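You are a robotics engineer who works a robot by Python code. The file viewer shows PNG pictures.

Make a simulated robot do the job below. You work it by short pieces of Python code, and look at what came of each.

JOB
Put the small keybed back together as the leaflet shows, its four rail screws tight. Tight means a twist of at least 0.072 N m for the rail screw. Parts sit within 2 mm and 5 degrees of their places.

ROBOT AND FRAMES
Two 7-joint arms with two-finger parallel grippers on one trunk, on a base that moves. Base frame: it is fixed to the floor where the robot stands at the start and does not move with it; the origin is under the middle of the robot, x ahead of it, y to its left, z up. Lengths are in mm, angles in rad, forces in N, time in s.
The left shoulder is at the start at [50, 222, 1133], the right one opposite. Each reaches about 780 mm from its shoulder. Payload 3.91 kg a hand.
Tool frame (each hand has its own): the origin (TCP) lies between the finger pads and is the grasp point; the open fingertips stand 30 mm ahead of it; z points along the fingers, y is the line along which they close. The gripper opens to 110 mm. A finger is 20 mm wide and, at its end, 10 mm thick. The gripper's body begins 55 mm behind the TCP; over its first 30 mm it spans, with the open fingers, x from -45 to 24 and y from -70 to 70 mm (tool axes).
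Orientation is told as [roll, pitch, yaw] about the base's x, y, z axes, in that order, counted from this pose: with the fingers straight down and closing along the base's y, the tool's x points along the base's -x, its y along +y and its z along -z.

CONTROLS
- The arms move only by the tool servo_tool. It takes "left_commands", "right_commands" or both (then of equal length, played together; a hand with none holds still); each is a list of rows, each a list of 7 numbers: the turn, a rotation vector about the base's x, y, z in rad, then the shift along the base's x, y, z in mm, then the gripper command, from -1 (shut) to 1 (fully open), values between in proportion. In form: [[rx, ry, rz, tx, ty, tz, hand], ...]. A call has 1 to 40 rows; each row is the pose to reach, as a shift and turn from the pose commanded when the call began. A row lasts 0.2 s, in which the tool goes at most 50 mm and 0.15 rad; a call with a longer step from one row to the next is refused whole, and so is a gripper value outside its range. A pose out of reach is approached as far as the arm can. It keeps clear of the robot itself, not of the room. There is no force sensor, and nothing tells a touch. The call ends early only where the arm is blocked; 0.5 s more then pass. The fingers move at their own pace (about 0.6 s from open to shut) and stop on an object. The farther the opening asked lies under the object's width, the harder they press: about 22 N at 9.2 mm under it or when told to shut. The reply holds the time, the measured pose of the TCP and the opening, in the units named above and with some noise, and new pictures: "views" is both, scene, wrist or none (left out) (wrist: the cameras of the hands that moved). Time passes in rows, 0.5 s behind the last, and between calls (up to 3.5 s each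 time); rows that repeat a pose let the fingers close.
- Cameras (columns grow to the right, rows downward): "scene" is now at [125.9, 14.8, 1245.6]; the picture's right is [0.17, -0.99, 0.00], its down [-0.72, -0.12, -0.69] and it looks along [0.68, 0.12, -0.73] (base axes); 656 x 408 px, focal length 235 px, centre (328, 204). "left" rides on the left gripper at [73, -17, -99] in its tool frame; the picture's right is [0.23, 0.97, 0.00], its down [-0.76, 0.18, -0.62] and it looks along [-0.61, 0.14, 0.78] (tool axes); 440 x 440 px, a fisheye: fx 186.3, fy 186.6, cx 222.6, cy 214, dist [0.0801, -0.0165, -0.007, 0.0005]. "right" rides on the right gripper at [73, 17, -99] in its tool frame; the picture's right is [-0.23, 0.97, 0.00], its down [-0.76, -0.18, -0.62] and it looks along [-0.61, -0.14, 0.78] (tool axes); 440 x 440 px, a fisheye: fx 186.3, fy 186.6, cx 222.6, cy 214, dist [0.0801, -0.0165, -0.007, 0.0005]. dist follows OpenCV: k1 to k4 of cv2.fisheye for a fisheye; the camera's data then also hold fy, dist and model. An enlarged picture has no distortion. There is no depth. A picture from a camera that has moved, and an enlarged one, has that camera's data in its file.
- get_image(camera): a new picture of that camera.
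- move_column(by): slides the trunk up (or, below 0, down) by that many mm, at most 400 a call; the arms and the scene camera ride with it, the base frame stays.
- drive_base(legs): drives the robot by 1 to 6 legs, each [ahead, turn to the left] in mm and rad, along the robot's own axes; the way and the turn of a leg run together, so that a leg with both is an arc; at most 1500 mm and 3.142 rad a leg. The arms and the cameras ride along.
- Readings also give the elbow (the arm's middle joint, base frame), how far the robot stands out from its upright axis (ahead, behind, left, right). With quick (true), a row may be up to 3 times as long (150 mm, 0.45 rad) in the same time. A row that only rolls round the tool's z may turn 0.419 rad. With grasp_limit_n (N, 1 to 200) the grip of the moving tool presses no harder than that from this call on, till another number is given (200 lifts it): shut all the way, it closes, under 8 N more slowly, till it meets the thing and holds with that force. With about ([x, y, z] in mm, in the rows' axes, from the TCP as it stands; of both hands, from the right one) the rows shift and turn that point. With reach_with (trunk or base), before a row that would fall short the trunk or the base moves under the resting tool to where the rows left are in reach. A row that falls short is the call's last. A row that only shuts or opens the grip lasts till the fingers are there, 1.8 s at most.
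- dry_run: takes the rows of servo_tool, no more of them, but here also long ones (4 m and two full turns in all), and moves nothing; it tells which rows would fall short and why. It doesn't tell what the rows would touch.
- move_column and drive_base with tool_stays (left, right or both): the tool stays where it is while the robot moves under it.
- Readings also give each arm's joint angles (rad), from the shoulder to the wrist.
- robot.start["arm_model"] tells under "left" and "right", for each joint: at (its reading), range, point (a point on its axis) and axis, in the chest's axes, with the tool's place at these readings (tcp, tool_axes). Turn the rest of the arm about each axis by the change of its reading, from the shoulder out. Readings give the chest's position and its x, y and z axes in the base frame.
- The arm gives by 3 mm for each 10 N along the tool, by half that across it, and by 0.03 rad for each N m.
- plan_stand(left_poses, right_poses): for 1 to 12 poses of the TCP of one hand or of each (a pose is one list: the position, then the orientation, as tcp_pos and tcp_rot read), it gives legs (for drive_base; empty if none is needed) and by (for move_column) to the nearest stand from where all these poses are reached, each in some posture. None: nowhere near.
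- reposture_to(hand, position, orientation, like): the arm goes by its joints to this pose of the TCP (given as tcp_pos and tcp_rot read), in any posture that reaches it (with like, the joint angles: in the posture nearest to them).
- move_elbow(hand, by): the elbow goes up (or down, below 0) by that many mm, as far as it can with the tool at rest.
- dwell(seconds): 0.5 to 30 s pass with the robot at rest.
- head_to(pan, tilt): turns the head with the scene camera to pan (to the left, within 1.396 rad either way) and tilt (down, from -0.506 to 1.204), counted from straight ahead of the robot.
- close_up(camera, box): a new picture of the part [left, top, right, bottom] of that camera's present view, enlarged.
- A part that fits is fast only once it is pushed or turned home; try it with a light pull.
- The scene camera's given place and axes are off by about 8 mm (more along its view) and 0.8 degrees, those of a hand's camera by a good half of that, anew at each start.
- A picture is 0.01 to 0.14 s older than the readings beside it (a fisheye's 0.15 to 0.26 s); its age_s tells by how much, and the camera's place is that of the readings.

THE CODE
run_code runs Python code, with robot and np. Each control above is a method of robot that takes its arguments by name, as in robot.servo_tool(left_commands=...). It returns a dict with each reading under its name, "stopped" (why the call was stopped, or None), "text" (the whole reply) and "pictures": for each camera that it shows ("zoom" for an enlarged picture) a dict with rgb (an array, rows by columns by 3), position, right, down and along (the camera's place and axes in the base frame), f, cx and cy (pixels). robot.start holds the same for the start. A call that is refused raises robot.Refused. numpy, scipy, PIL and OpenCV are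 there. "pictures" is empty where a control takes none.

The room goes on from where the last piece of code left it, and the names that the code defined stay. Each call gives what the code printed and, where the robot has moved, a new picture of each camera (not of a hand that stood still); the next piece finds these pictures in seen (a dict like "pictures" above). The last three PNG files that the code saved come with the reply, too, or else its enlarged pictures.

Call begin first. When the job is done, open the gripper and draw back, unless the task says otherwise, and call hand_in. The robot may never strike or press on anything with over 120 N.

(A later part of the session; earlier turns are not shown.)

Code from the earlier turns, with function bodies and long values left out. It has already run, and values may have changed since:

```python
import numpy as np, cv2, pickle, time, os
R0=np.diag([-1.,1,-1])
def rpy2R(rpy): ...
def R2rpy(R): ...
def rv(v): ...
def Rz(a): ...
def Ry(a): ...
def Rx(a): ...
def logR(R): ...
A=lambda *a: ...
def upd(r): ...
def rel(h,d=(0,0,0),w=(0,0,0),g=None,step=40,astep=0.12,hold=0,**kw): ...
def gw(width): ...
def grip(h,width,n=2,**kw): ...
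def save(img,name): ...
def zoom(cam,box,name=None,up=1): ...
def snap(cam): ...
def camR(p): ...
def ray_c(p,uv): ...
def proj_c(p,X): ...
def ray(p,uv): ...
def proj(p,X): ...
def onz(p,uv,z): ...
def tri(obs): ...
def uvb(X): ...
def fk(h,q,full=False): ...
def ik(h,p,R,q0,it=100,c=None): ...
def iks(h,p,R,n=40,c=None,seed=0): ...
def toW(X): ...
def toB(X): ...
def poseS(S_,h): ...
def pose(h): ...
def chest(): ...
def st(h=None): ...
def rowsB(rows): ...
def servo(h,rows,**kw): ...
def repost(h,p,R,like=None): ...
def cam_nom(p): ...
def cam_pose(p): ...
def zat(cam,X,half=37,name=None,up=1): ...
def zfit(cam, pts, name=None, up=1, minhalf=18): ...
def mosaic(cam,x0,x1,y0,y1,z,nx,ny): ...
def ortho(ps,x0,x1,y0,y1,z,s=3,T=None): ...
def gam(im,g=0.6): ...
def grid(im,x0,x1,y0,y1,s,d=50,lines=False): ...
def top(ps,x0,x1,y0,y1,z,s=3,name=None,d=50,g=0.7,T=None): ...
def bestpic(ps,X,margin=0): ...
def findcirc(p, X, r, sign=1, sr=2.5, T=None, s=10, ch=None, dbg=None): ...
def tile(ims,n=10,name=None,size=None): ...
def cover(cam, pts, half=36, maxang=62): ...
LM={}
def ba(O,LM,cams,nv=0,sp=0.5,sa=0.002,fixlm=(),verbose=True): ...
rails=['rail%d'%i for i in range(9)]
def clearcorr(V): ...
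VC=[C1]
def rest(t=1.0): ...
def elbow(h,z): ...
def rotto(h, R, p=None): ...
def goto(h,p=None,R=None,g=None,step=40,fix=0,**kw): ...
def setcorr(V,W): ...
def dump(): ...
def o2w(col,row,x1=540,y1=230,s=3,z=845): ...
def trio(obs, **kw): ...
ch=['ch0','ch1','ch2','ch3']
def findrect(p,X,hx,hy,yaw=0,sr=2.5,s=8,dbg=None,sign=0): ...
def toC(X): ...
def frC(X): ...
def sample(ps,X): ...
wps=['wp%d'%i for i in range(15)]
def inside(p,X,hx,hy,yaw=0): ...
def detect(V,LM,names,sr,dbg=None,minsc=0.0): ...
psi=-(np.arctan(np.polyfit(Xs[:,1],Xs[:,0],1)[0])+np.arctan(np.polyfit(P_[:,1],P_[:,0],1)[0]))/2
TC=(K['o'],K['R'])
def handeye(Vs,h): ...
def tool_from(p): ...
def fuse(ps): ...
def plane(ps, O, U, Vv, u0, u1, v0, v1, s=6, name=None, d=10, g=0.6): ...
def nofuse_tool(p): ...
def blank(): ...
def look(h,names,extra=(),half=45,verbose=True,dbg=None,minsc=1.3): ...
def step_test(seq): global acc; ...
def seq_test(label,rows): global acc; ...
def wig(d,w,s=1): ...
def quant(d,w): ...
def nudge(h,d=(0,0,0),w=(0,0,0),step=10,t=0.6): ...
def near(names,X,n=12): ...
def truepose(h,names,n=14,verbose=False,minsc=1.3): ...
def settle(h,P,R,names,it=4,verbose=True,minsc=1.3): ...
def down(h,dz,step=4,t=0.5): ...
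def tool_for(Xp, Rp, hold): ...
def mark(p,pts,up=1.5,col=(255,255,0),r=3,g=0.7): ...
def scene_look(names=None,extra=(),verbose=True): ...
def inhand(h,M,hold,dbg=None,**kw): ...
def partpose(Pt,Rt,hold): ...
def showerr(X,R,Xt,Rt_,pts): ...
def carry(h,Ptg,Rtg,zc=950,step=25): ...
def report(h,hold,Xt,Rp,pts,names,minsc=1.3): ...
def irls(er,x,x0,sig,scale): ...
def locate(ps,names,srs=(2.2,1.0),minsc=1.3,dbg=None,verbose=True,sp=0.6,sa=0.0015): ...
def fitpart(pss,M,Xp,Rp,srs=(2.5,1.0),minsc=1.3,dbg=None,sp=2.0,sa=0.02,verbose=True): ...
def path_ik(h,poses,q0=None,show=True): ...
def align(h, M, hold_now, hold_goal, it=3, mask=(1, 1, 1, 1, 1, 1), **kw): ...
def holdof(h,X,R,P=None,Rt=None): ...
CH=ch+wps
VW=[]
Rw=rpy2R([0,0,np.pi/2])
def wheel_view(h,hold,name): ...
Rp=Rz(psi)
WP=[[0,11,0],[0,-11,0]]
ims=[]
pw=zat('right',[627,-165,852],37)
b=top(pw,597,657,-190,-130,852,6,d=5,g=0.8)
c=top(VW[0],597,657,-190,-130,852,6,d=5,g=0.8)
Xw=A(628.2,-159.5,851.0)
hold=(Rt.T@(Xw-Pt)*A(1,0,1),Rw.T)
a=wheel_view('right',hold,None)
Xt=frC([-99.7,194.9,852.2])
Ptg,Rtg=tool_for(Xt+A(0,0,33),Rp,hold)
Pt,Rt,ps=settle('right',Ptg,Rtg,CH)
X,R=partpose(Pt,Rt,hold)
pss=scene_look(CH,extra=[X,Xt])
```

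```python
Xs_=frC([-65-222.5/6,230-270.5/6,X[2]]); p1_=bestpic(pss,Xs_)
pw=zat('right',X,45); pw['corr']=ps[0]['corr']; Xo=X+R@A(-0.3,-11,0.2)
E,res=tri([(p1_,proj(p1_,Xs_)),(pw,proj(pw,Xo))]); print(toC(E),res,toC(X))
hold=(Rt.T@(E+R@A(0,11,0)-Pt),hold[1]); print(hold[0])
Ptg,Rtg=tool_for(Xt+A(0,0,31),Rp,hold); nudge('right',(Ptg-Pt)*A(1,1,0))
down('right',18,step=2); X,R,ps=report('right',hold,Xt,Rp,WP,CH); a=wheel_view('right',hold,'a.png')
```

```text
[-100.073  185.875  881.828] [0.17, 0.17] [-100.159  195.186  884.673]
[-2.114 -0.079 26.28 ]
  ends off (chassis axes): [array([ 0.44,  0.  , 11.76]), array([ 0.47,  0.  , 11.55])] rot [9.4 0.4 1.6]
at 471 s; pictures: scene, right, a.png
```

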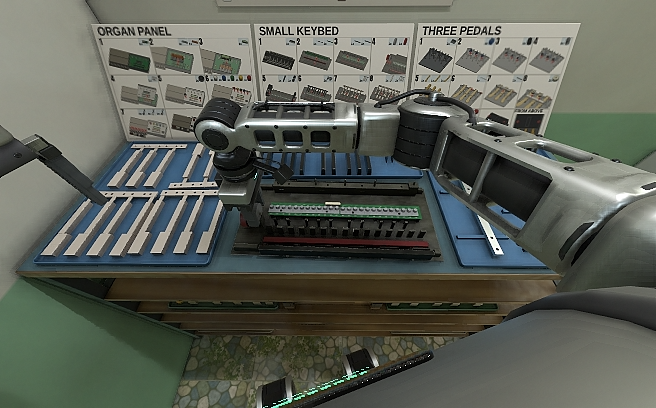

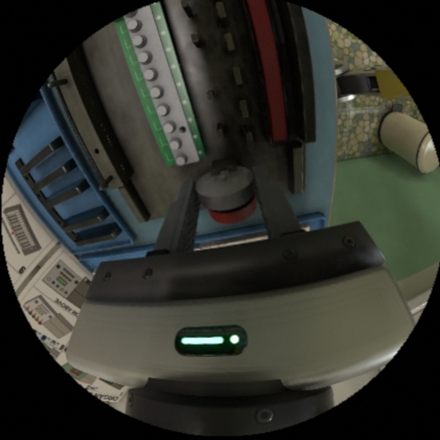

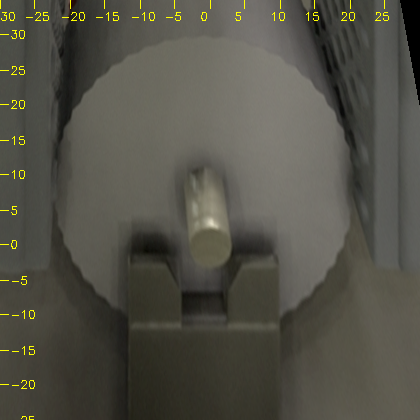

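```python
ims=[]
for dz in (10,3,2):
    down('right',dz,step=1.5); X,R,ps=report('right',hold,Xt,Rp,WP,CH); ims.append(wheel_view('right',hold,None))
tile(ims,3,'a.png');
```

```text
ends off (chassis axes): [array([0.32, 0.03, 1.78]), array([0.37, 0.03, 1.61])] rot [ 7.4 -0.1  2. ]
  ends off (chassis axes): [array([ 0.34,  0.12, -1.45]), array([ 0.36,  0.12, -1.54])] rot [ 3.9 -1.   1.1]
  ends off (chassis axes): [array([ 0.28,  0.08, -1.38]), array([ 0.33,  0.08, -1.57])] rot [ 8.5 -2.7  2.3]
at 475 s; pictures: scene, right, a.png
```

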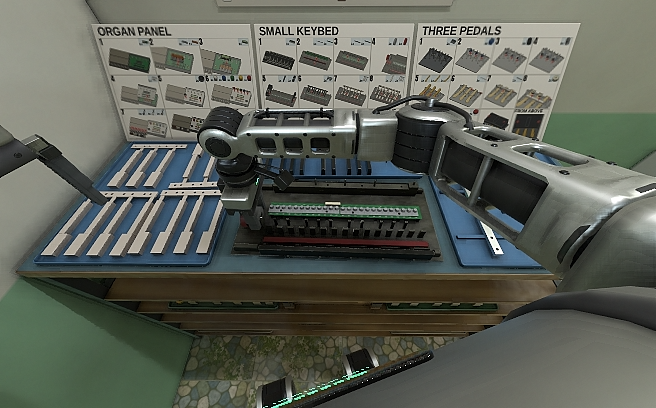

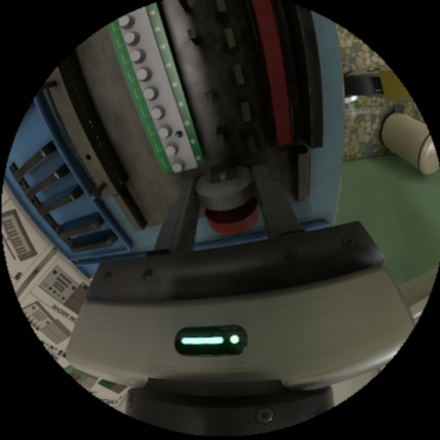

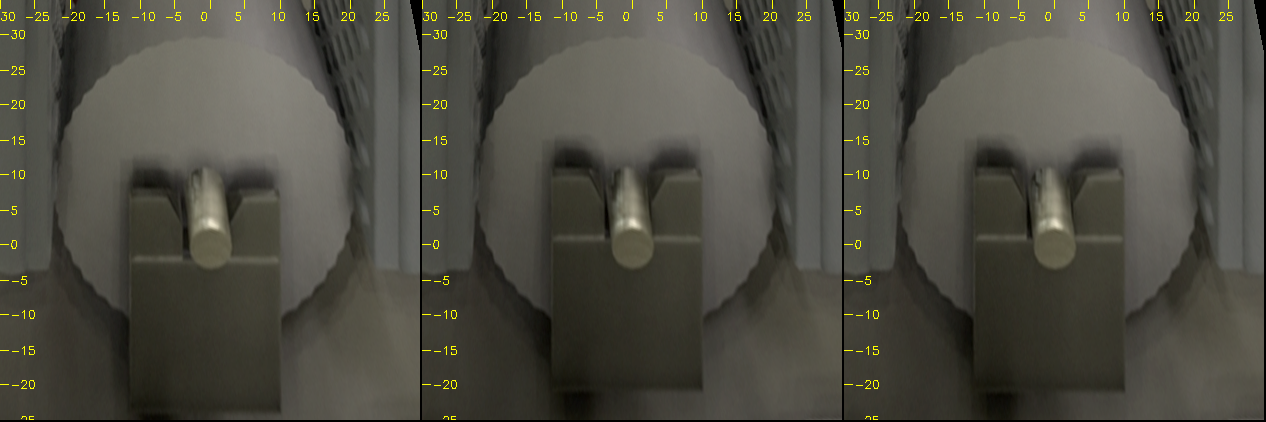

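```python
rel('right',[0,0,2]); grip('right',54,n=3); rest(0.5); rel('right',[0,0,35],step=8); rel('right',[0,0,45],g=1)
VB=[]
for p_,rpy in [(frC([-85,270,955]),[0,0,1.54]),(frC([40,195,960]),[0,0,0.0]),(frC([-90,190,950]),[0,0,0.0])]:
    if p_[1]>235: p_[1]=235
    goto('right',p_,rpy2R(rpy)); rest(); st('right')
    ps=mosaic('right',325,535,145,225,840,4,1); psl=cover('right',[LM[n]['X'] for n in ch[:3]+wps[:8]],45); locate(ps+psl,CH); VB.append(ps); print(toC(cam_pose(ps[0])[0]))
tile([top(ps,-185,25,165,250,838,4.5,d=10,g=0.6,T=TC) for ps in VB],3,'a.png');
```

```text
right [431.  234.6 954.4] [0.001 0.002 1.536] w 110.1 q [ 1.42 -0.17 -1.4   0.97  1.34 -1.65 -0.12] elb [ 369.  -45. 1130.]
locate right n 4 good 4 med 0.1 d [ 0.4 -0.5  0.1 -0.6 -0.7 -0.1]
[ -99.18   186.251 1056.887]
right [553.2 166.1 961.2] [0.001 0.004 0.006] w 110.1 q [ 1.44 -0.12 -1.27  0.59  1.24 -1.64  0.97] elb [ 376.  -61. 1139.]
locate right n 14 good 14 med 0.05 d [ 0.5 -0.1 -0.5 -0.6 -0.6 -0.5]
[ -31.71   206.499 1062.733]
right [422.1 164.4 948.6] [ 0.001 -0.001  0.002] w 110.1 q [ 1.33  0.09 -1.33  1.38  1.29 -1.73  1.53] elb [ 394. -120. 1101.]
locate right n 14 good 14 med 0.13 d [ 1.3  0.9 -0.3 -1.  -1.7  0.7]
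[-162.498  200.922 1050.555]
at 487 s; pictures: scene, right, a.png
```

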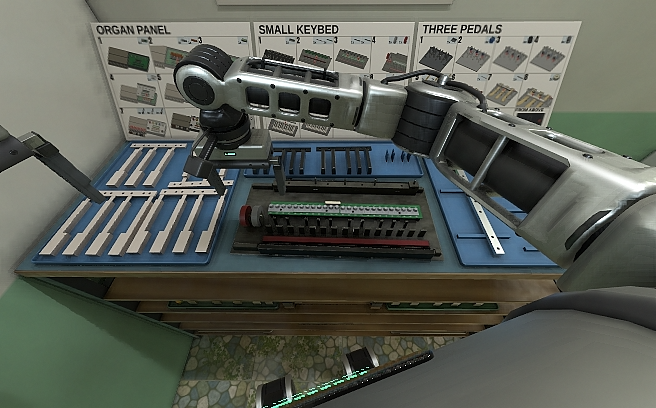

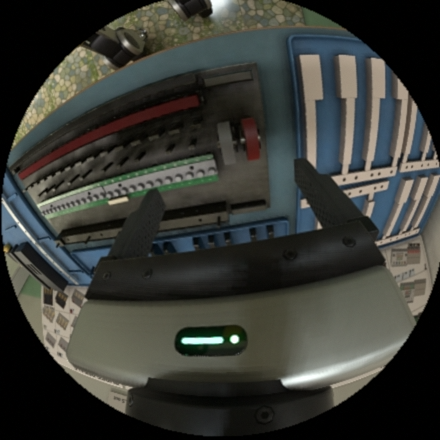

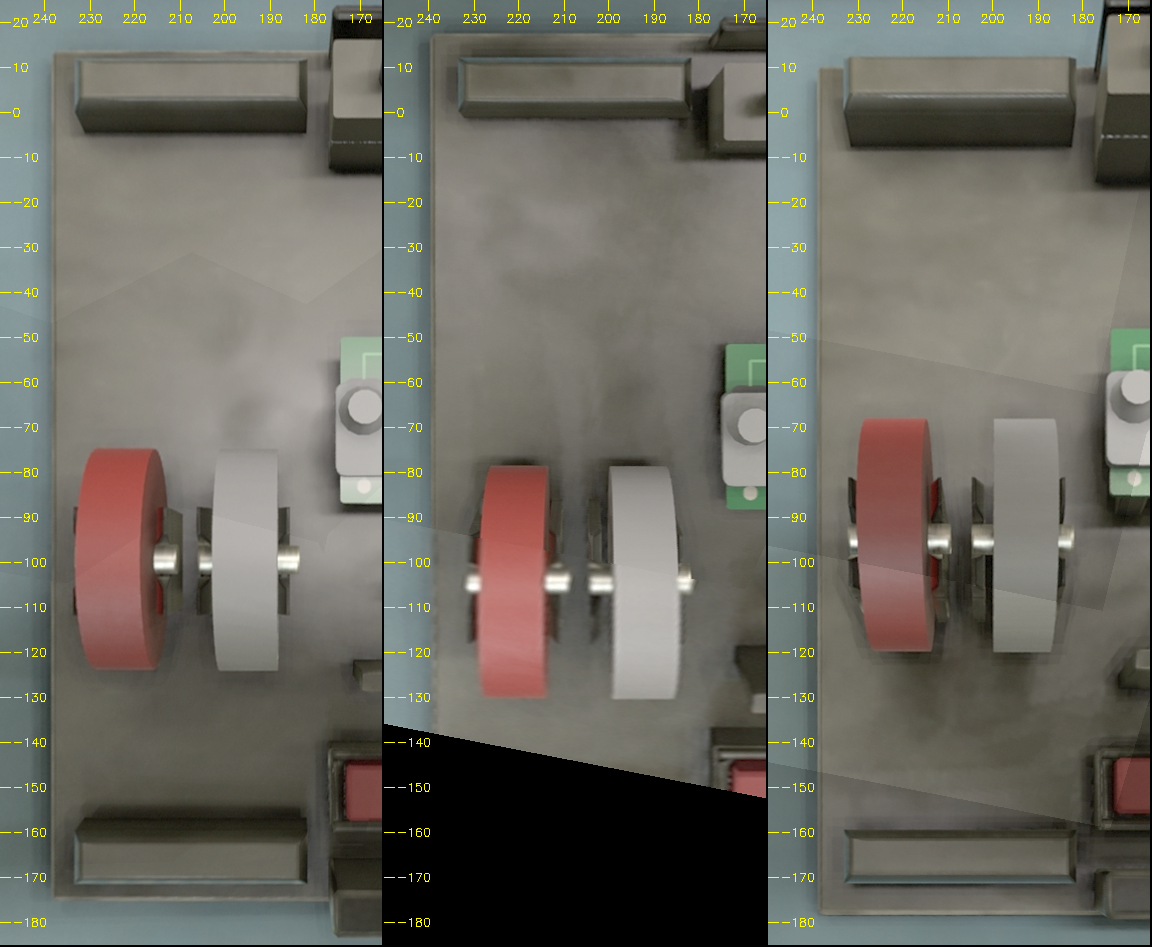

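```python
goto('right',frC([-60,-150,960]),rpy2R([0,0,0])); rest()
ps=mosaic('right',310,525,-240,-195,840,4,1); psl=cover('right',[LM[n]['X'] for n in ch[1:]+wps[7:]],45); locate(ps+psl,CH); VB2=[ps]; print(toC(cam_pose(ps[0])[0]))
goto('right',frC([-90,-125,960]),rpy2R([0,0,1.54])); rest()
ps=mosaic('right',310,525,-240,-195,840,4,1); psl=cover('right',[LM[n]['X'] for n in ch[1:]+wps[7:]],45); locate(ps+psl,CH); VB2.append(ps); print(toC(cam_pose(ps[0])[0]))
tile([top(ps,a,a+30,-205,-170,838.5,9,d=5,g=0.6,T=TC) for a in(-8,-180) for ps in VB2]+[top(VC[i],a,a+30,-205,-170,838.5,9,d=5,g=0.6,T=TC) for a in(-8,-180) for i in (0,1)],4,'a.png');
VK=[]
for p_,rpy in [([590,-440,960],[0,0,0]),([560,-420,960],[0,0,1.57]),([520,-470,960],[0,0,-0.8])]:
    goto('right',p_,rpy2R(rpy)); rest(); st('right')
    ps=mosaic('right',490,700,-530,-395,862,3,2); psl=cover('right',[LM[n]['X'] for n in rails],45); locate(ps+psl,rails); VK.append(ps); print(cam_pose(ps[0])[0])
tile([top(ps,485,705,-530,-395,863,3.2,d=10,g=0.7) for ps in VK],3,'b.png');
```

```text
locate right n 15 good 14 med 0.06 d [ 0.9  0.3 -0.3  1.3 -0.5  1.4]
[-131.409 -134.272 1063.507]
locate right n 11 good 11 med 0.1 d [ 0.6  0.3 -0.  -0.2 -0.9  1.1]
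[-103.067 -197.994 1061.033]
right [ 588.3 -439.8  960.6] [ 0.001  0.005 -0.   ] w 110.1 q [ 1.23  1.23 -1.1   0.98  1.4  -1.64  0.02] elb [ 304. -427. 1139.]
locate right n 5 good 4 med 0.2 d [ 0.4  0.4 -0.8  0.1 -1.6  1.9]
[ 517.454 -424.608 1061.618]
right [ 559.3 -420.1  959. ] [-0.003  0.004  1.568] w 110.1 q [ 1.13  1.34 -1.07  1.24  1.45 -1.61 -1.4 ] elb [ 275. -448. 1138.]
locate right n 7 good 7 med 0.06 d [ 0.5 -0.2  0.4  0.1 -0.8 -0.5]
[ 546.157 -492.315 1061.695]
right [ 521.7 -471.4  960.8] [ 0.004 -0.006 -0.797] w 110.1 q [ 0.97  1.51 -0.99  1.3   1.54 -1.54  0.87] elb [ 231. -473. 1156.]
locate right n 6 good 5 med 0.08 d [ 0.2  0.3 -0.4  0.3 -0.2  0.6]
[ 481.895 -408.867 1061.887]
at 508 s; pictures: scene, right, a.png, b.png
```

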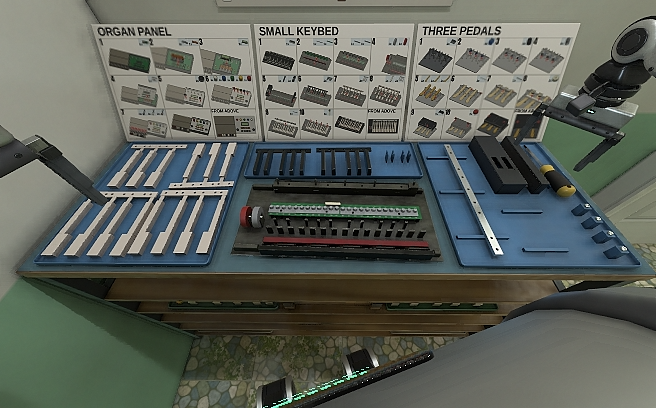

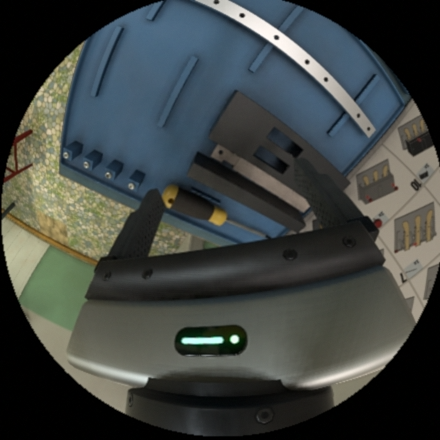

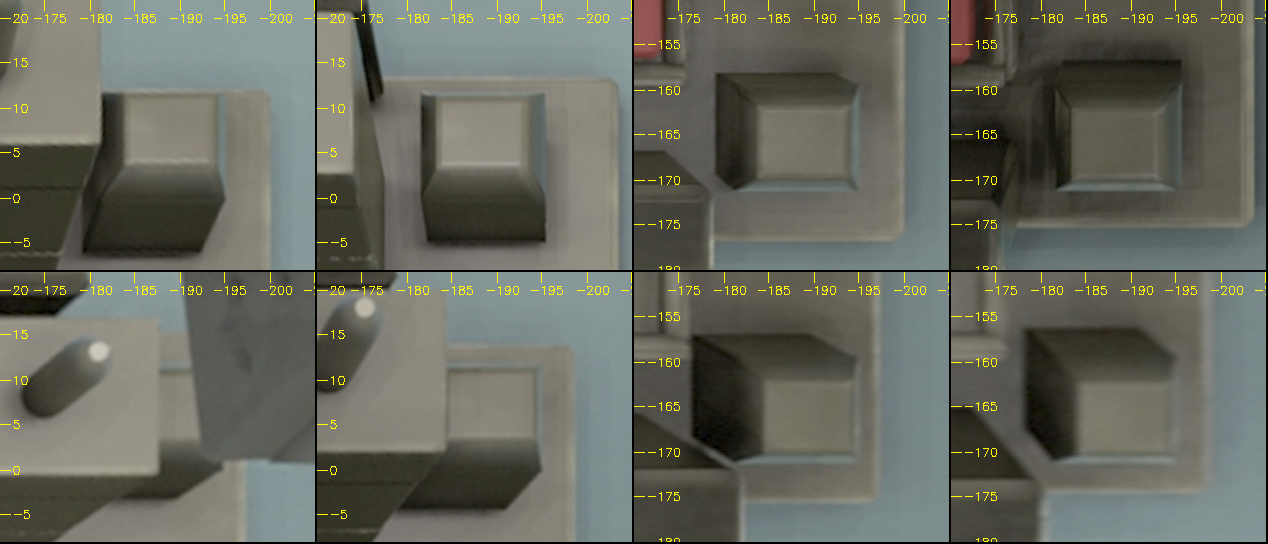

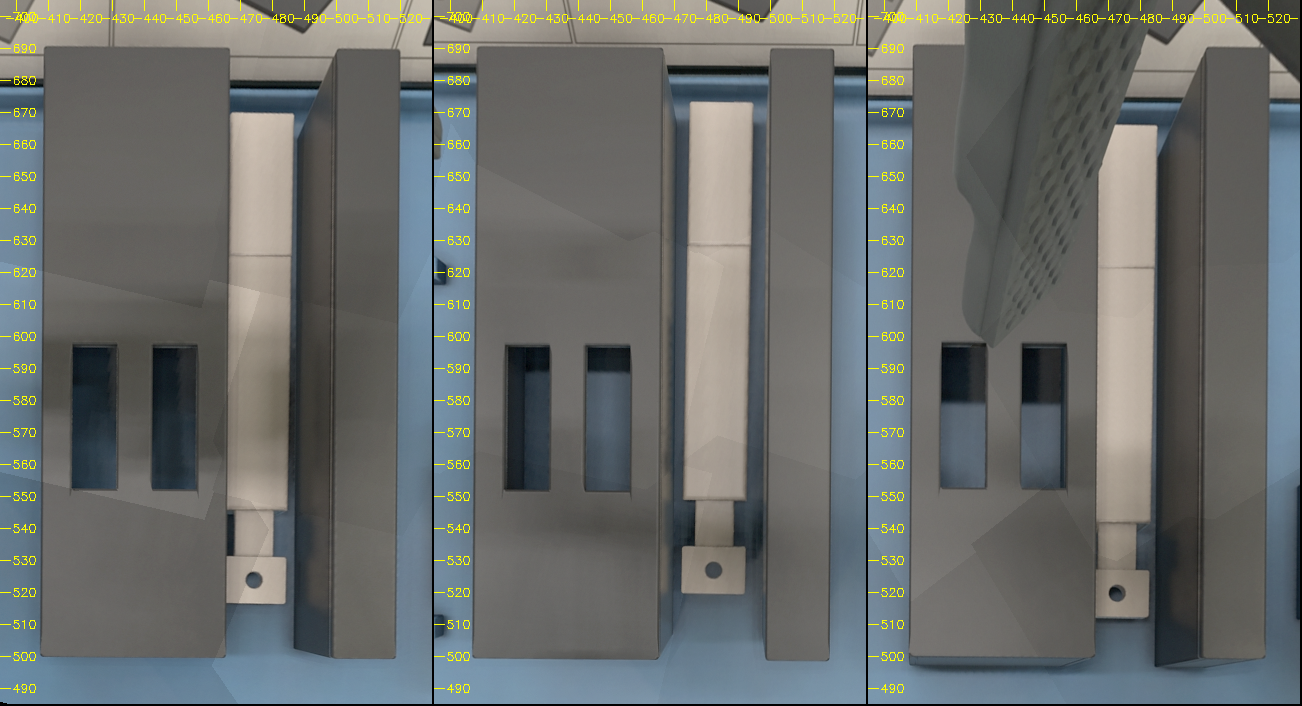

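```python
CW={'s0':dict(X=A(-20.3,12.5,0),hx=22.7,hy=7.15,yaw=0,sign=1),'s1':dict(X=A(-20.3,-12.5,0),hx=22.7,hy=7.15,yaw=0,sign=1)}
Xc=A(595,-437.2,863); Rc_=Rz(-0.005); Rg=rpy2R([0,0,-0.005])
goto('right',[595,-437.2,950],Rg,g=gw(70)); goto('right',[595,-437.2,900],Rg,step=15); rest(); st('right')
Pt,Rt,ps=settle('right',[595,-437.2,900],Rg,rails,it=2)
pw=zfit('right',[[495,-400,863],[495,-475,863],[600,-400,863],[600,-475,863]]); pw['corr']=ps[0]['corr']
top(pw,490,610,-490,-385,863,5,'a.png',d=10);
```

```text
right [ 595.6 -438.7  900.3] [-0.008  0.    -0.007] w 70.1 q [ 1.03  1.15 -0.96  0.91  1.33 -1.52  0.  ] elb [ 308. -416. 1108.]
 err [ 0.77 -0.35  0.86] [-6.8  0.2 -2.9]
few landmarks 4 3
 err [-0.45 -0.82 -0.53] [ 2.1 -1.3 -4.9]
few landmarks 4 3
 err [-0.56  0.24 -0.53] [ 3.6 -1.3 -5.5]
at 514 s; pictures: scene, right, a.png
```

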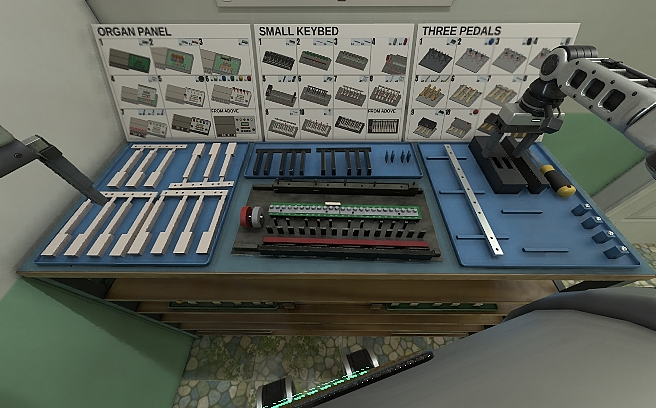

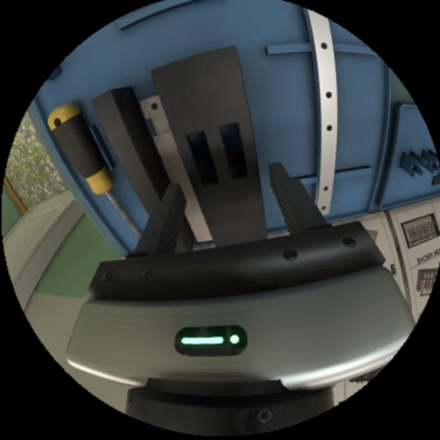

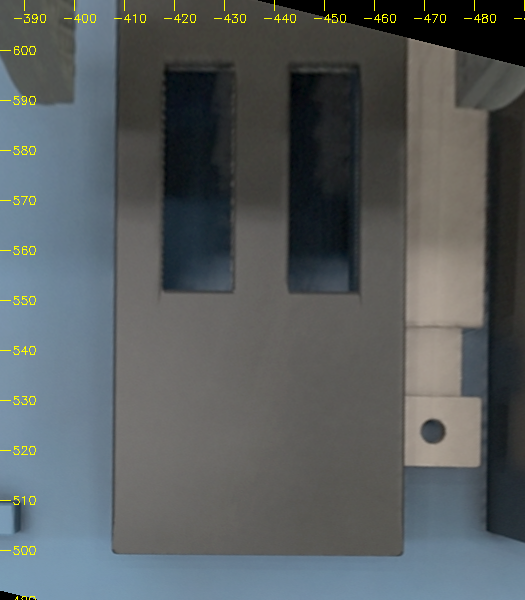

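```python
lib21=r'''
def partview(h,hold,x0,x1,y0,y1,s=5,z=0,d=10,g=0.7,name=None,n=1):
    p=snap(h); P,Rt=tool_from(p); X,R=partpose(P,Rt,hold); xs=np.linspace(x0,x1,n+1)
    ps=[zfit(h,[X+R@A(x,y,z) for x in xs[i:i+2] for y in(y0,y1)]) for i in range(n)]
    return top(ps,x0,x1,y0,y1,z,s,name,d,g,T=(X,R))
def viewin(ps,X,R,x0,x1,y0,y1,s=5,z=0,d=10,g=0.7): return top(ps,x0,x1,y0,y1,z,s,None,d,g,T=(X,R))
'''
open('/workdir/lib21.py','w').write(lib21); exec(lib21)
Xc=A(594.6,-437.3,863)
down('right',Pt[2]-880,step=4); Pt,Rt,ps=truepose('right',rails); print(Pt,R2rpy(Rt))
grip('right',0,n=2,grasp_limit_n=20); rest(); st('right')
hold=(Rt.T@(Xc-Pt)*A(1,0,1),R0.copy()); print(hold[0])
rel('right',[0,0,15],step=4); rel('right',[0,0,45],step=15); rest()
a=partview('right',hold,-105,10,-40,40)
Xt=frC([-79.5,207.3,864.5]); Rp=Rz(psi); KP=[[95,0,0],[-95,0,0]]
Ptg,Rtg=tool_for(Xt+A(0,0,58),Rp,hold); carry('right',Ptg,Rtg,zc=985); st('right')
Pt,Rt,ps=settle('right',Ptg,Rtg,CH); X,R=partpose(Pt,Rt,hold); showerr(X,R,Xt,Rp,KP)
b=partview('right',hold,-105,10,-40,40)
pss=scene_look(CH,extra=[X+R@A(x,y,0) for x in(-95,0,95) for y in(-29,29)])
tile([a,b,viewin(pss,X,R,-105,105,-40,40,2.75)],3,'a.png');
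```

```text
few landmarks 3 3
[ 594.487 -436.166  879.817] [ 0.003 -0.    -0.009]
right [ 594.5 -436.9  879.6] [ 0.002 -0.001 -0.01 ] w 57.7 q [ 0.99  1.14 -0.96  0.88  1.35 -1.48 -0.  ] elb [ 309. -414. 1104.]
[-0.117 -0.    16.814]
right [435.  182.5 940. ] [ 0.002  0.001 -0.033] w 57.7 q [ 1.35  0.03 -1.38  1.24  1.3  -1.66  1.51] elb [ 388. -101. 1107.]
 err [ 2.12 -0.59 -1.25] [ 1.3 -0.7  1.9]
 err [ 0.08 -0.67 -0.69] [ 0.5 -0.8  2.1]
 err [0.24 0.77 0.35] [ 0.9 -1.1  1.9]
 err [ 0.34 -0.3   0.13] [ 0.9 -0.8  1.6]
  ends off (chassis axes): [array([ 0.36, -0.13, 58.2 ]), array([ 0.36, -0.43, 58.06])] rot [ 0.9 -0.8  1.6]
locate scene n 19 good 19 med 0.09 d [ 0.6  0.6 -0.3 -0.9 -0.4 -0.1]
at 532 s; pictures: scene, right, a.png
```

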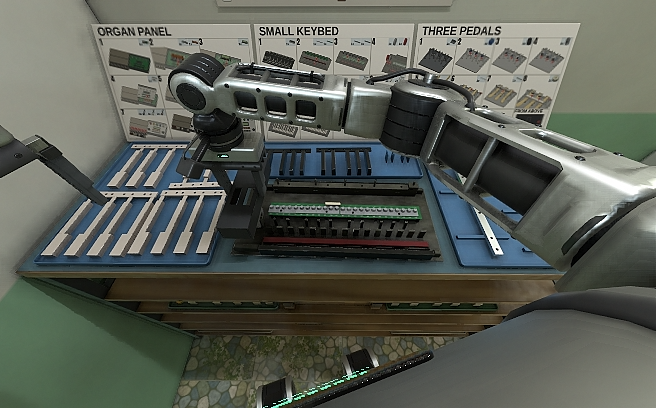

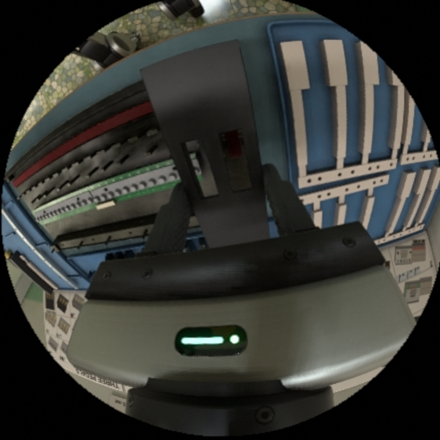

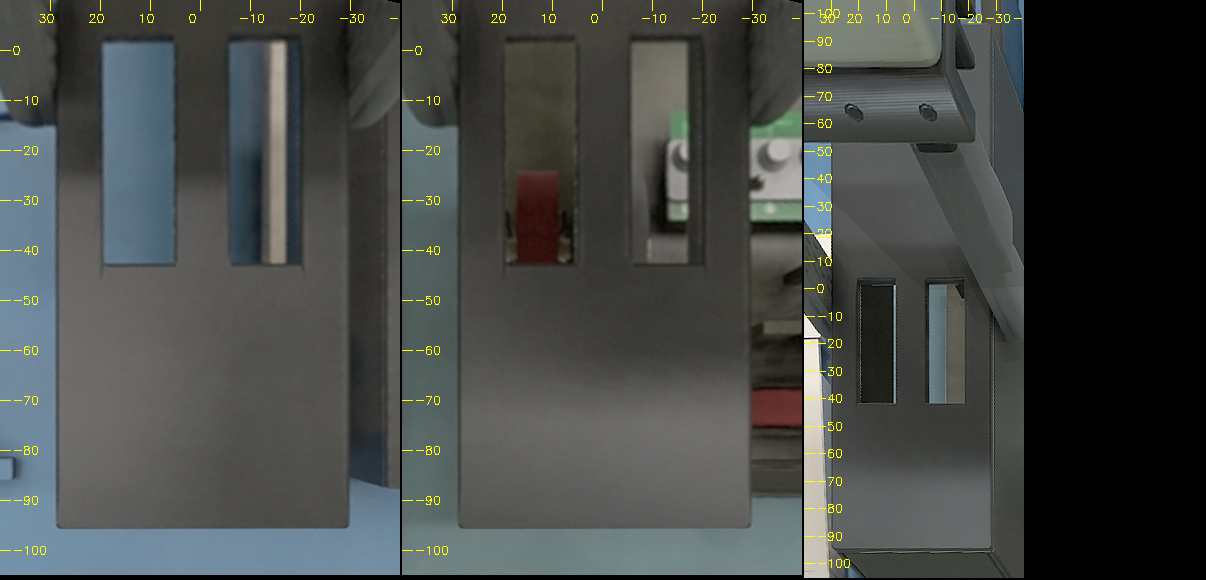

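```python
hold=(hold[0]+A(0,0,-0.8),hold[1])
down('right',40,step=3); X,R,ps=report('right',hold,Xt,Rp,KP,CH)
b=partview('right',hold,-105,10,-40,40)
pss=scene_look(CH,extra=[X+R@A(x,y,0) for x in(-95,0,95) for y in(-29,29)])
tile([b,viewin(pss,X,R,-105,10,-40,40,5)],3,'a.png');
```

```text
ends off (chassis axes): [array([ 0.46,  0.52, 19.71]), array([ 0.46,  0.2 , 19.7 ])] rot [ 1.6 -0.1  1.7]
locate scene n 19 good 19 med 0.07 d [ 0.5  0.2 -0.2 -0.5 -0.4  0.2]
at 536 s; pictures: scene, right, a.png
```

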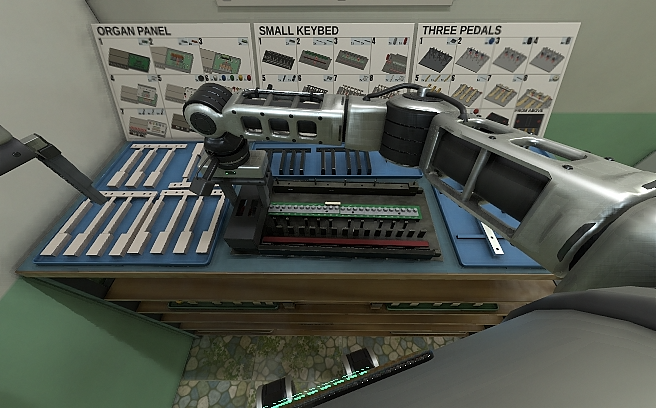

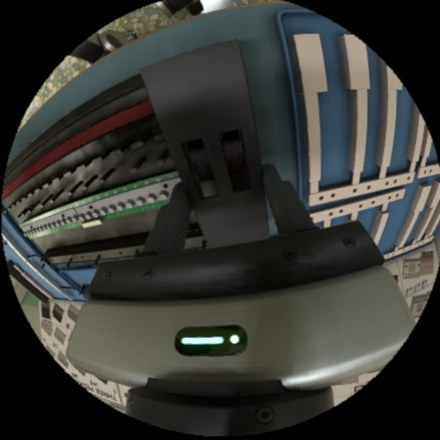

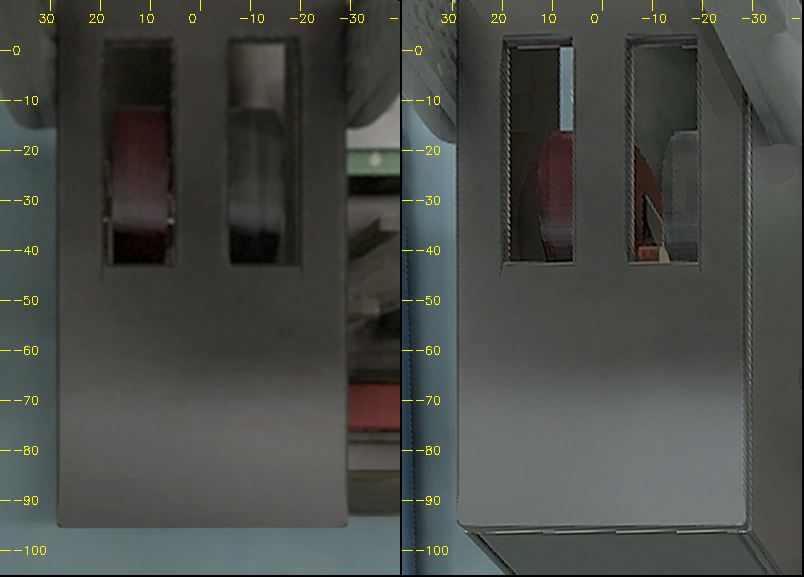

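```python
for dz in (12,5,3,3):
    down('right',dz,step=1.5); X,R,ps=report('right',hold,Xt,Rp,KP,CH)
b=partview('right',hold,-105,10,-40,40,name='a.png')
```

```text
ends off (chassis axes): [array([0.44, 0.41, 7.79]), array([ 0.44, -0.1 ,  7.83])] rot [2.  0.2 2.7]
  ends off (chassis axes): [array([0.3 , 0.65, 2.71]), array([0.3 , 0.13, 2.74])] rot [1.7 0.1 2.7]
  ends off (chassis axes): [array([0.34, 0.77, 0.4 ]), array([0.34, 0.11, 0.02])] rot [ 2.7 -2.1  3.4]
  ends off (chassis axes): [array([0.32, 0.8 , 0.56]), array([0.32, 0.13, 0.18])] rot [ 3.5 -2.1  3.5]
at 542 s; pictures: scene, right, a.png
```

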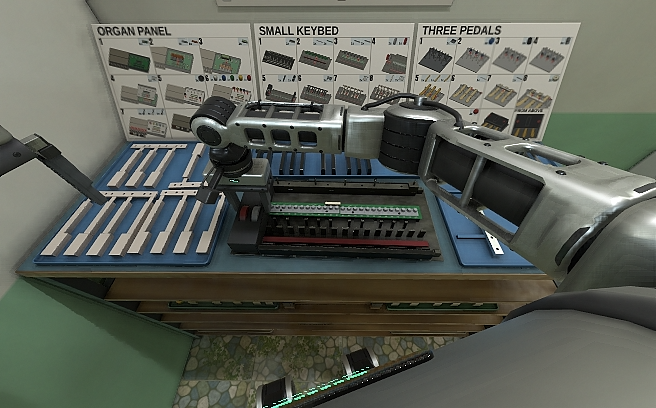

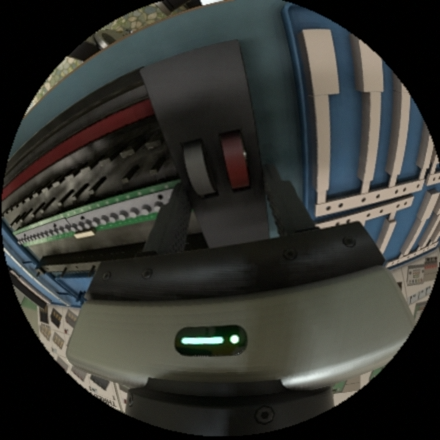

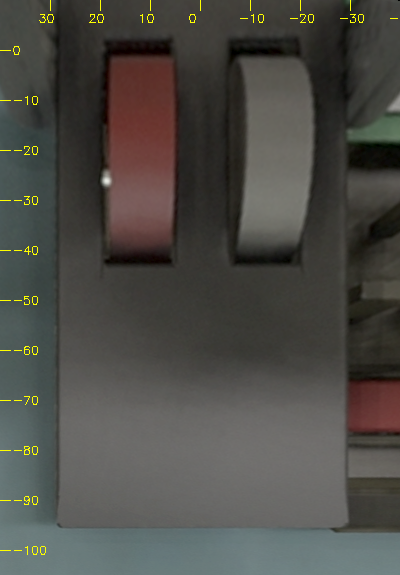

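```python
rel('right',[0,0,3]); grip('right',64,n=3); rest(0.5); rel('right',[0,0,35],step=8)
Xc=A(594.3,-509.4,863); Rg=rpy2R([0,0,-0.007])
path_ik('right',[([594.3,-509.4,950],Rg),([594.3,-509.4,880],Rg)])
carry('right',A(594.3,-509.4,900),Rg,zc=965); grip('right',32); rest(); st('right')
Pt,Rt,ps=truepose('right',rails); print(Pt,R2rpy(Rt))
hold=holdof('right',Xc,Rz(-0.007),Pt,Rt); print(hold[0]); a=partview('right',hold,-105,10,-30,50,name='a.png')
```

```text
[ 594. -509.  950.] [ 1.37  1.14 -1.26  0.57  1.42 -1.57 -0.28] err 0.0001 elb [ 323. -410. 1144.]
[ 594. -509.  880.] [ 1.21  1.06 -1.25  0.44  1.49 -1.42 -0.34] err 0.0003 elb [ 334. -393. 1115.]
right [ 594.8 -509.7  900.9] [-0.007  0.003 -0.009] w 31.8 q [ 1.23  1.09 -1.2   0.49  1.43 -1.46 -0.31] elb [ 328. -402. 1123.]
few landmarks 2 2
[ 595.124 -508.671  900.01 ] [-0.007  0.002 -0.007]
[ 0.74  -0.476 37.016]
at 557 s; pictures: scene, right, a.png
```

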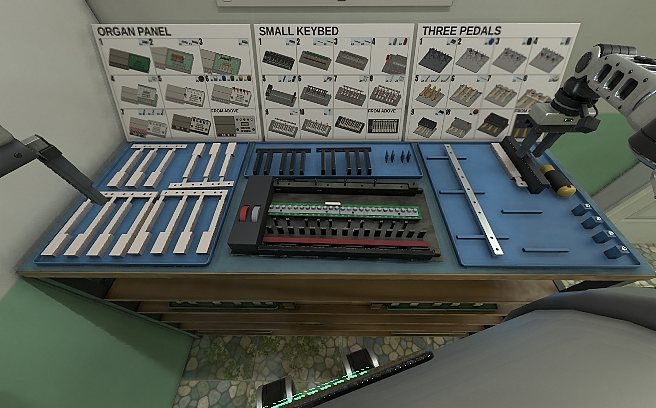

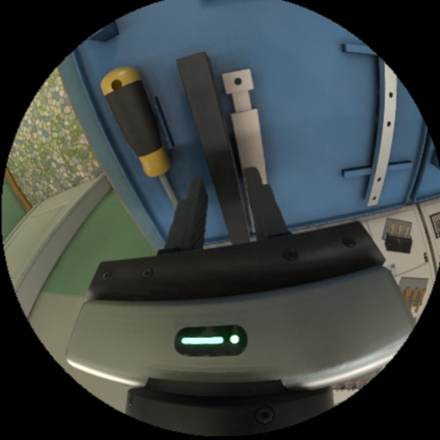

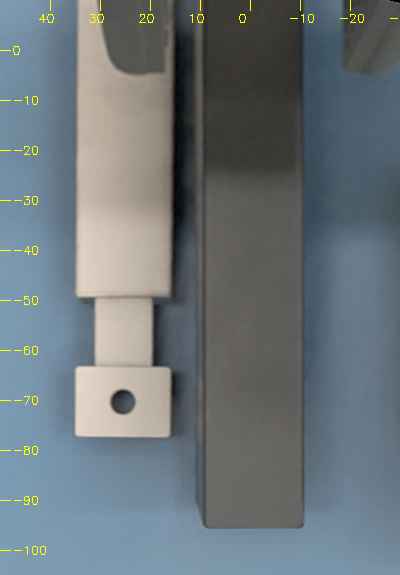

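```python
nudge('right',[-0.7,-1.2,0],[0.007,0,0]); down('right',20,step=4)
hold=(A(0,0,17),R0.copy())
grip('right',0,n=2,grasp_limit_n=20); rest(); st('right')
rel('right',[0,0,15],step=4); rel('right',[0,0,60],step=15)
goto('right',[480,-250,1050],rpy2R([0,0,-0.3]),step=25)
goto('right',[420,-100,1170],rpy2R([0,0,1.57]),step=25); 
goto('right',[400,-100,1170],Ry(0.85)@rpy2R([0,0,1.57]),step=25); upd(robot.head_to(pan=-0.5,tilt=0.4)); rest(); st('right')
P,Rt=pose('right'); X,R=partpose(P,Rt,hold)
zfit('scene',[X+R@A(x,0,z) for x in(-105,105) for z in(0,-40)],'a.png',1.6);
```

```text
right [ 594.3 -509.6  878.8] [ 0.003  0.001 -0.009] w 19.4 q [ 1.2   1.04 -1.18  0.39  1.44 -1.43 -0.36] elb [ 337. -388. 1115.]
right [ 399.  -99. 1169.] [ 0.847 -0.002  1.572] w 19.4 q [ 2.19  0.74 -2.09  1.49  2.75 -2.01 -0.49] elb [ 354. -319. 1291.]
at 575 s; pictures: scene, right, a.png
```

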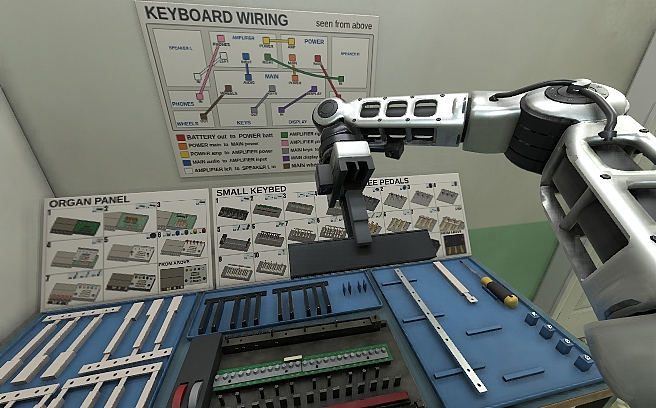

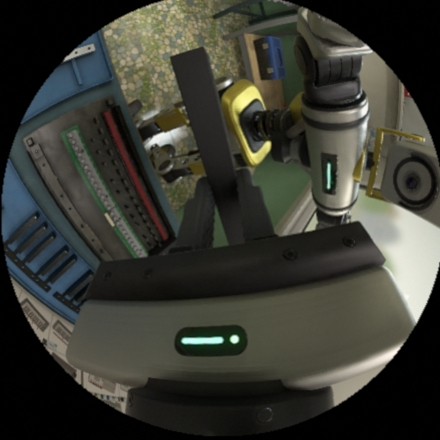

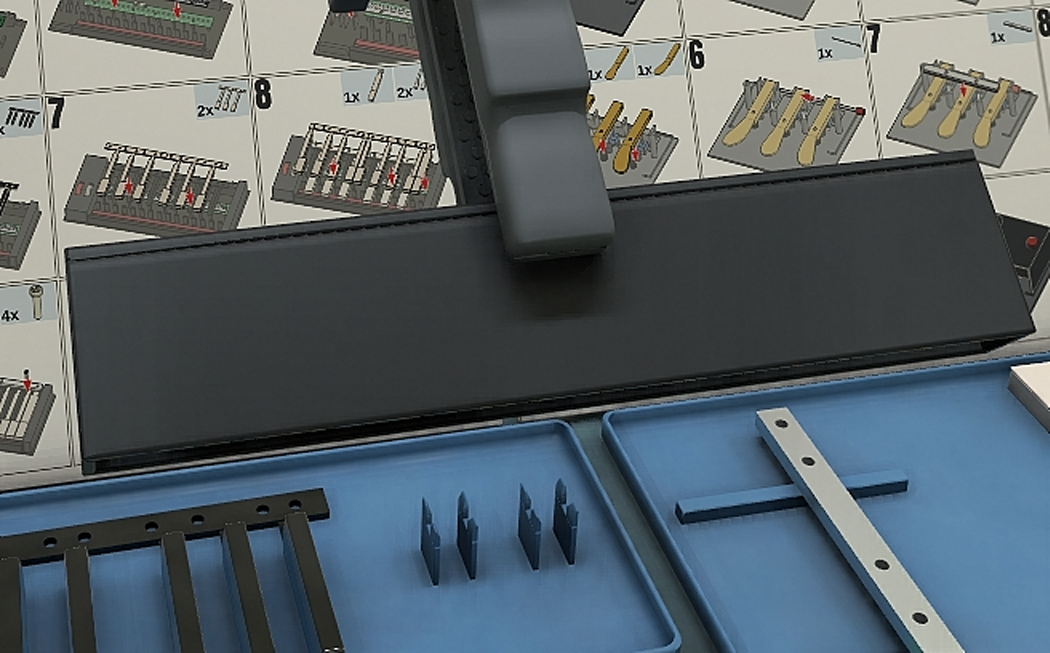

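```python
goto('right',[420,-130,1100],rpy2R([0,0,1.57]),step=25); upd(robot.head_to(pan=-0.3,tilt=0.9))
Xt=frC([-79.5,-188.4,864.5]); Rp=Rz(psi)
Ptg,Rtg=tool_for(Xt+A(0,0,50),Rp,hold); goto('right',[Ptg[0],Ptg[1],1000],Rtg,step=25); elbow('right',1150); goto('right',Ptg,Rtg,step=15); rest(); st('right')
Pt,Rt,ps=settle('right',Ptg,Rtg,CH); X,R=partpose(Pt,Rt,hold); showerr(X,R,Xt,Rp,KP)
b=partview('right',hold,-105,10,-20,20,s=6,d=5)
pss=scene_look(CH,extra=[X+R@A(x,y,0) for x in(-95,0,95) for y in(-10,10)])
tile([b,viewin(pss,X,R,-105,10,-20,20,6,d=5),viewin(pss,X,R,-10,105,-20,20,6,d=5)],3,'a.png');
```

```text
right [ 418.6 -213.4  930.2] [-0.001  0.    -0.037] w 19.4 q [ 1.4   1.4  -1.52  2.17  1.48 -1.48  1.11] elb [ 267. -459. 1144.]
 err [-0.3  -0.   -1.58] [-0.9 -1.5 -0.9]
 err [-0.15 -0.03  0.18] [-0.5 -1.4 -0.9]
  ends off (chassis axes): [array([-0.12, -0.13, 50.31]), array([-0.12,  0.05, 50.04])] rot [-0.5 -1.4 -0.9]
locate scene n 19 good 19 med 0.07 d [ 0.6  0.5 -0.2 -1.  -0.4  0. ]
at 587 s; pictures: scene, right, a.png
```

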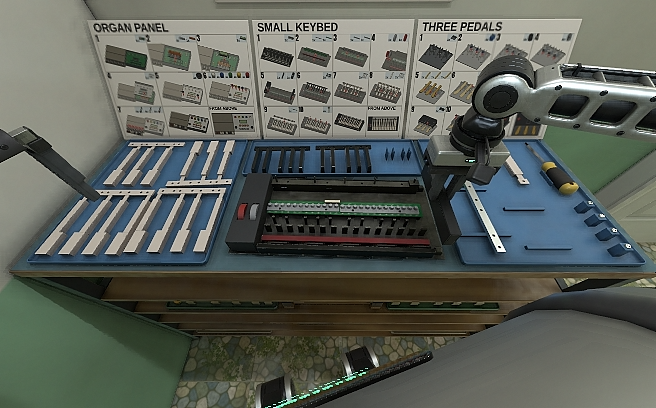

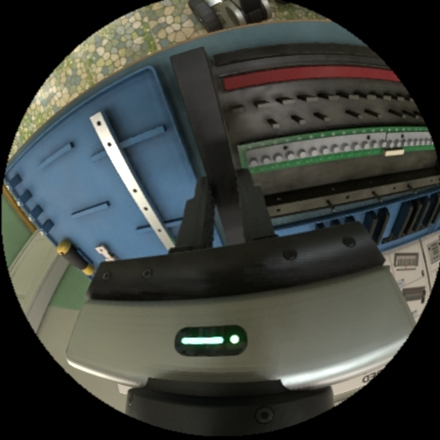

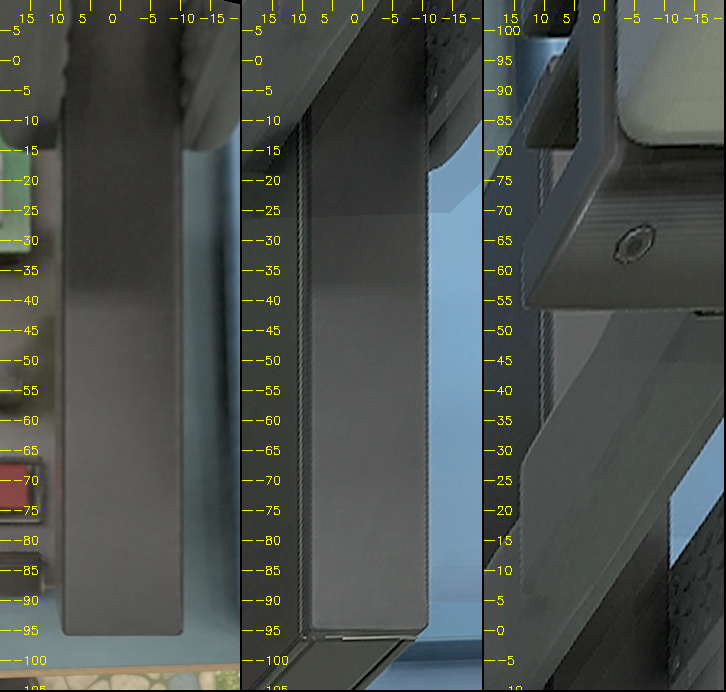

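```python
hold=(hold[0]+A(0.5,-0.45,-1),hold[1])
for dz in (35,9,5,3,3):
    down('right',dz,step=3 if dz>20 else 1.5); X,R,ps=report('right',hold,Xt,Rp,KP,CH)
b=partview('right',hold,-105,10,-20,20,name='a.png')
```

```text
ends off (chassis axes): [array([-0.83, -1.1 , 17.09]), array([-0.83, -0.66, 16.82])] rot [ 0.4 -1.4 -2.3]
  ends off (chassis axes): [array([-0.24, -0.53,  8.09]), array([-0.24, -0.12,  7.72])] rot [ 0.2 -1.9 -2.2]
  ends off (chassis axes): [array([-0.12, -0.32,  3.02]), array([-0.11,  0.12,  2.79])] rot [-0.5 -1.2 -2.3]
  ends off (chassis axes): [array([ 0.08, -0.68,  0.77]), array([ 0.08, -0.25,  0.58])] rot [-0.  -1.  -2.3]
  ends off (chassis axes): [array([ 0.08, -0.66,  0.73]), array([ 0.08, -0.2 ,  0.46])] rot [-0.4 -1.4 -2.4]
at 596 s; pictures: scene, right, a.png
```

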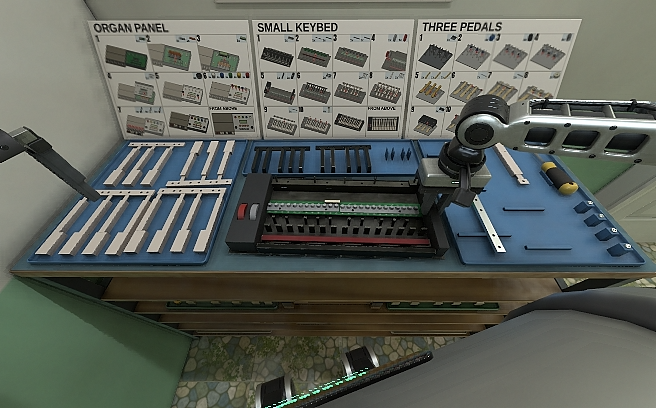

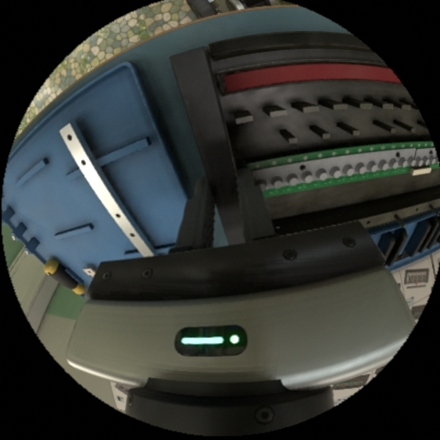

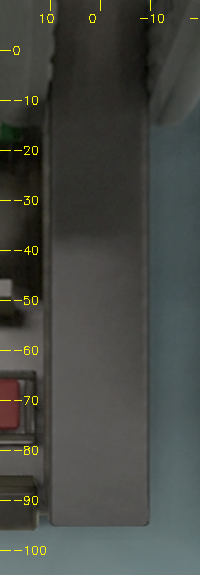

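```python
rel('right',[0,0,3]); grip('right',26,n=3); rest(0.5); rel('right',[0,0,35],step=8); rel('right',[0,0,40],g=1)
VBk=[]
for p_,rpy in [([600,-90,960],[0,0,1.57]),([600,-30,950],[0,0,0.0]),([540,20,960],[0,0,3.0]),([560,60,960],[0,0,1.3])]:
    goto('right',p_,rpy2R(rpy)); rest(); st('right')
    pins_=[frC([0,y,869]) for y in (164.8,71.7,0,-71.7,-164.8)]
    ps=mosaic('right',555,675,-110,60 if len(VBk)<2 else 230,838,2,2 if len(VBk)<2 else 4)+cover('right',[LM[n]['X'] for n in ch+wps[3:]]+pins_,45); locate(ps,CH); VBk.append(ps); print(cam_pose(ps[0])[0])
tile([top(ps,550,680,-115,65,838,3.5,d=10,g=0.6) for ps in VBk],2,'a.png');
```

```text
right [599.  -88.8 959.2] [ 0.001 -0.005  1.57 ] w 109.8 q [ 1.46  0.69 -1.41  1.24  1.47 -1.62 -0.73] elb [ 394. -291. 1134.]
locate right n 14 good 14 med 0.1 d [ 1.2 -0.5 -0.3 -1.2 -0.5 -0.2]
[ 586.486 -162.692 1059.996]
right [602.1 -30.8 950.6] [0.    0.    0.001] w 109.8 q [ 1.4   0.5  -1.31  1.12  1.36 -1.66  0.88] elb [ 410. -241. 1114.]
locate right n 4 good 4 med 0.03 d [ 0.2  0.  -0.8  0.3 -0.4  0.4]
[ 530.827  -16.494 1051.453]
right [539.7  19.8 959.6] [-0.002  0.     2.999] w 109.8 q [ 1.44  0.49 -1.4   1.37  1.44 -1.65 -1.84] elb [ 407. -237. 1130.]
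locate right n 12 good 12 med 0.06 d [ 0.6  0.1 -0.4  0.3 -1.1  0.8]
[ 610.044   -5.281 1060.792]
right [560.1  59.1 957.3] [ 0.002 -0.001  1.298] w 109.8 q [ 1.43  0.32 -1.35  1.13  1.37 -1.67 -0.22] elb [ 405. -185. 1123.]
locate right n 9 good 9 med 0.08 d [ 0.2  0.5  0.5  0.3 -0.   0. ]
[ 527.504   -6.564 1060.293]
at 619 s; pictures: scene, right, a.png
```

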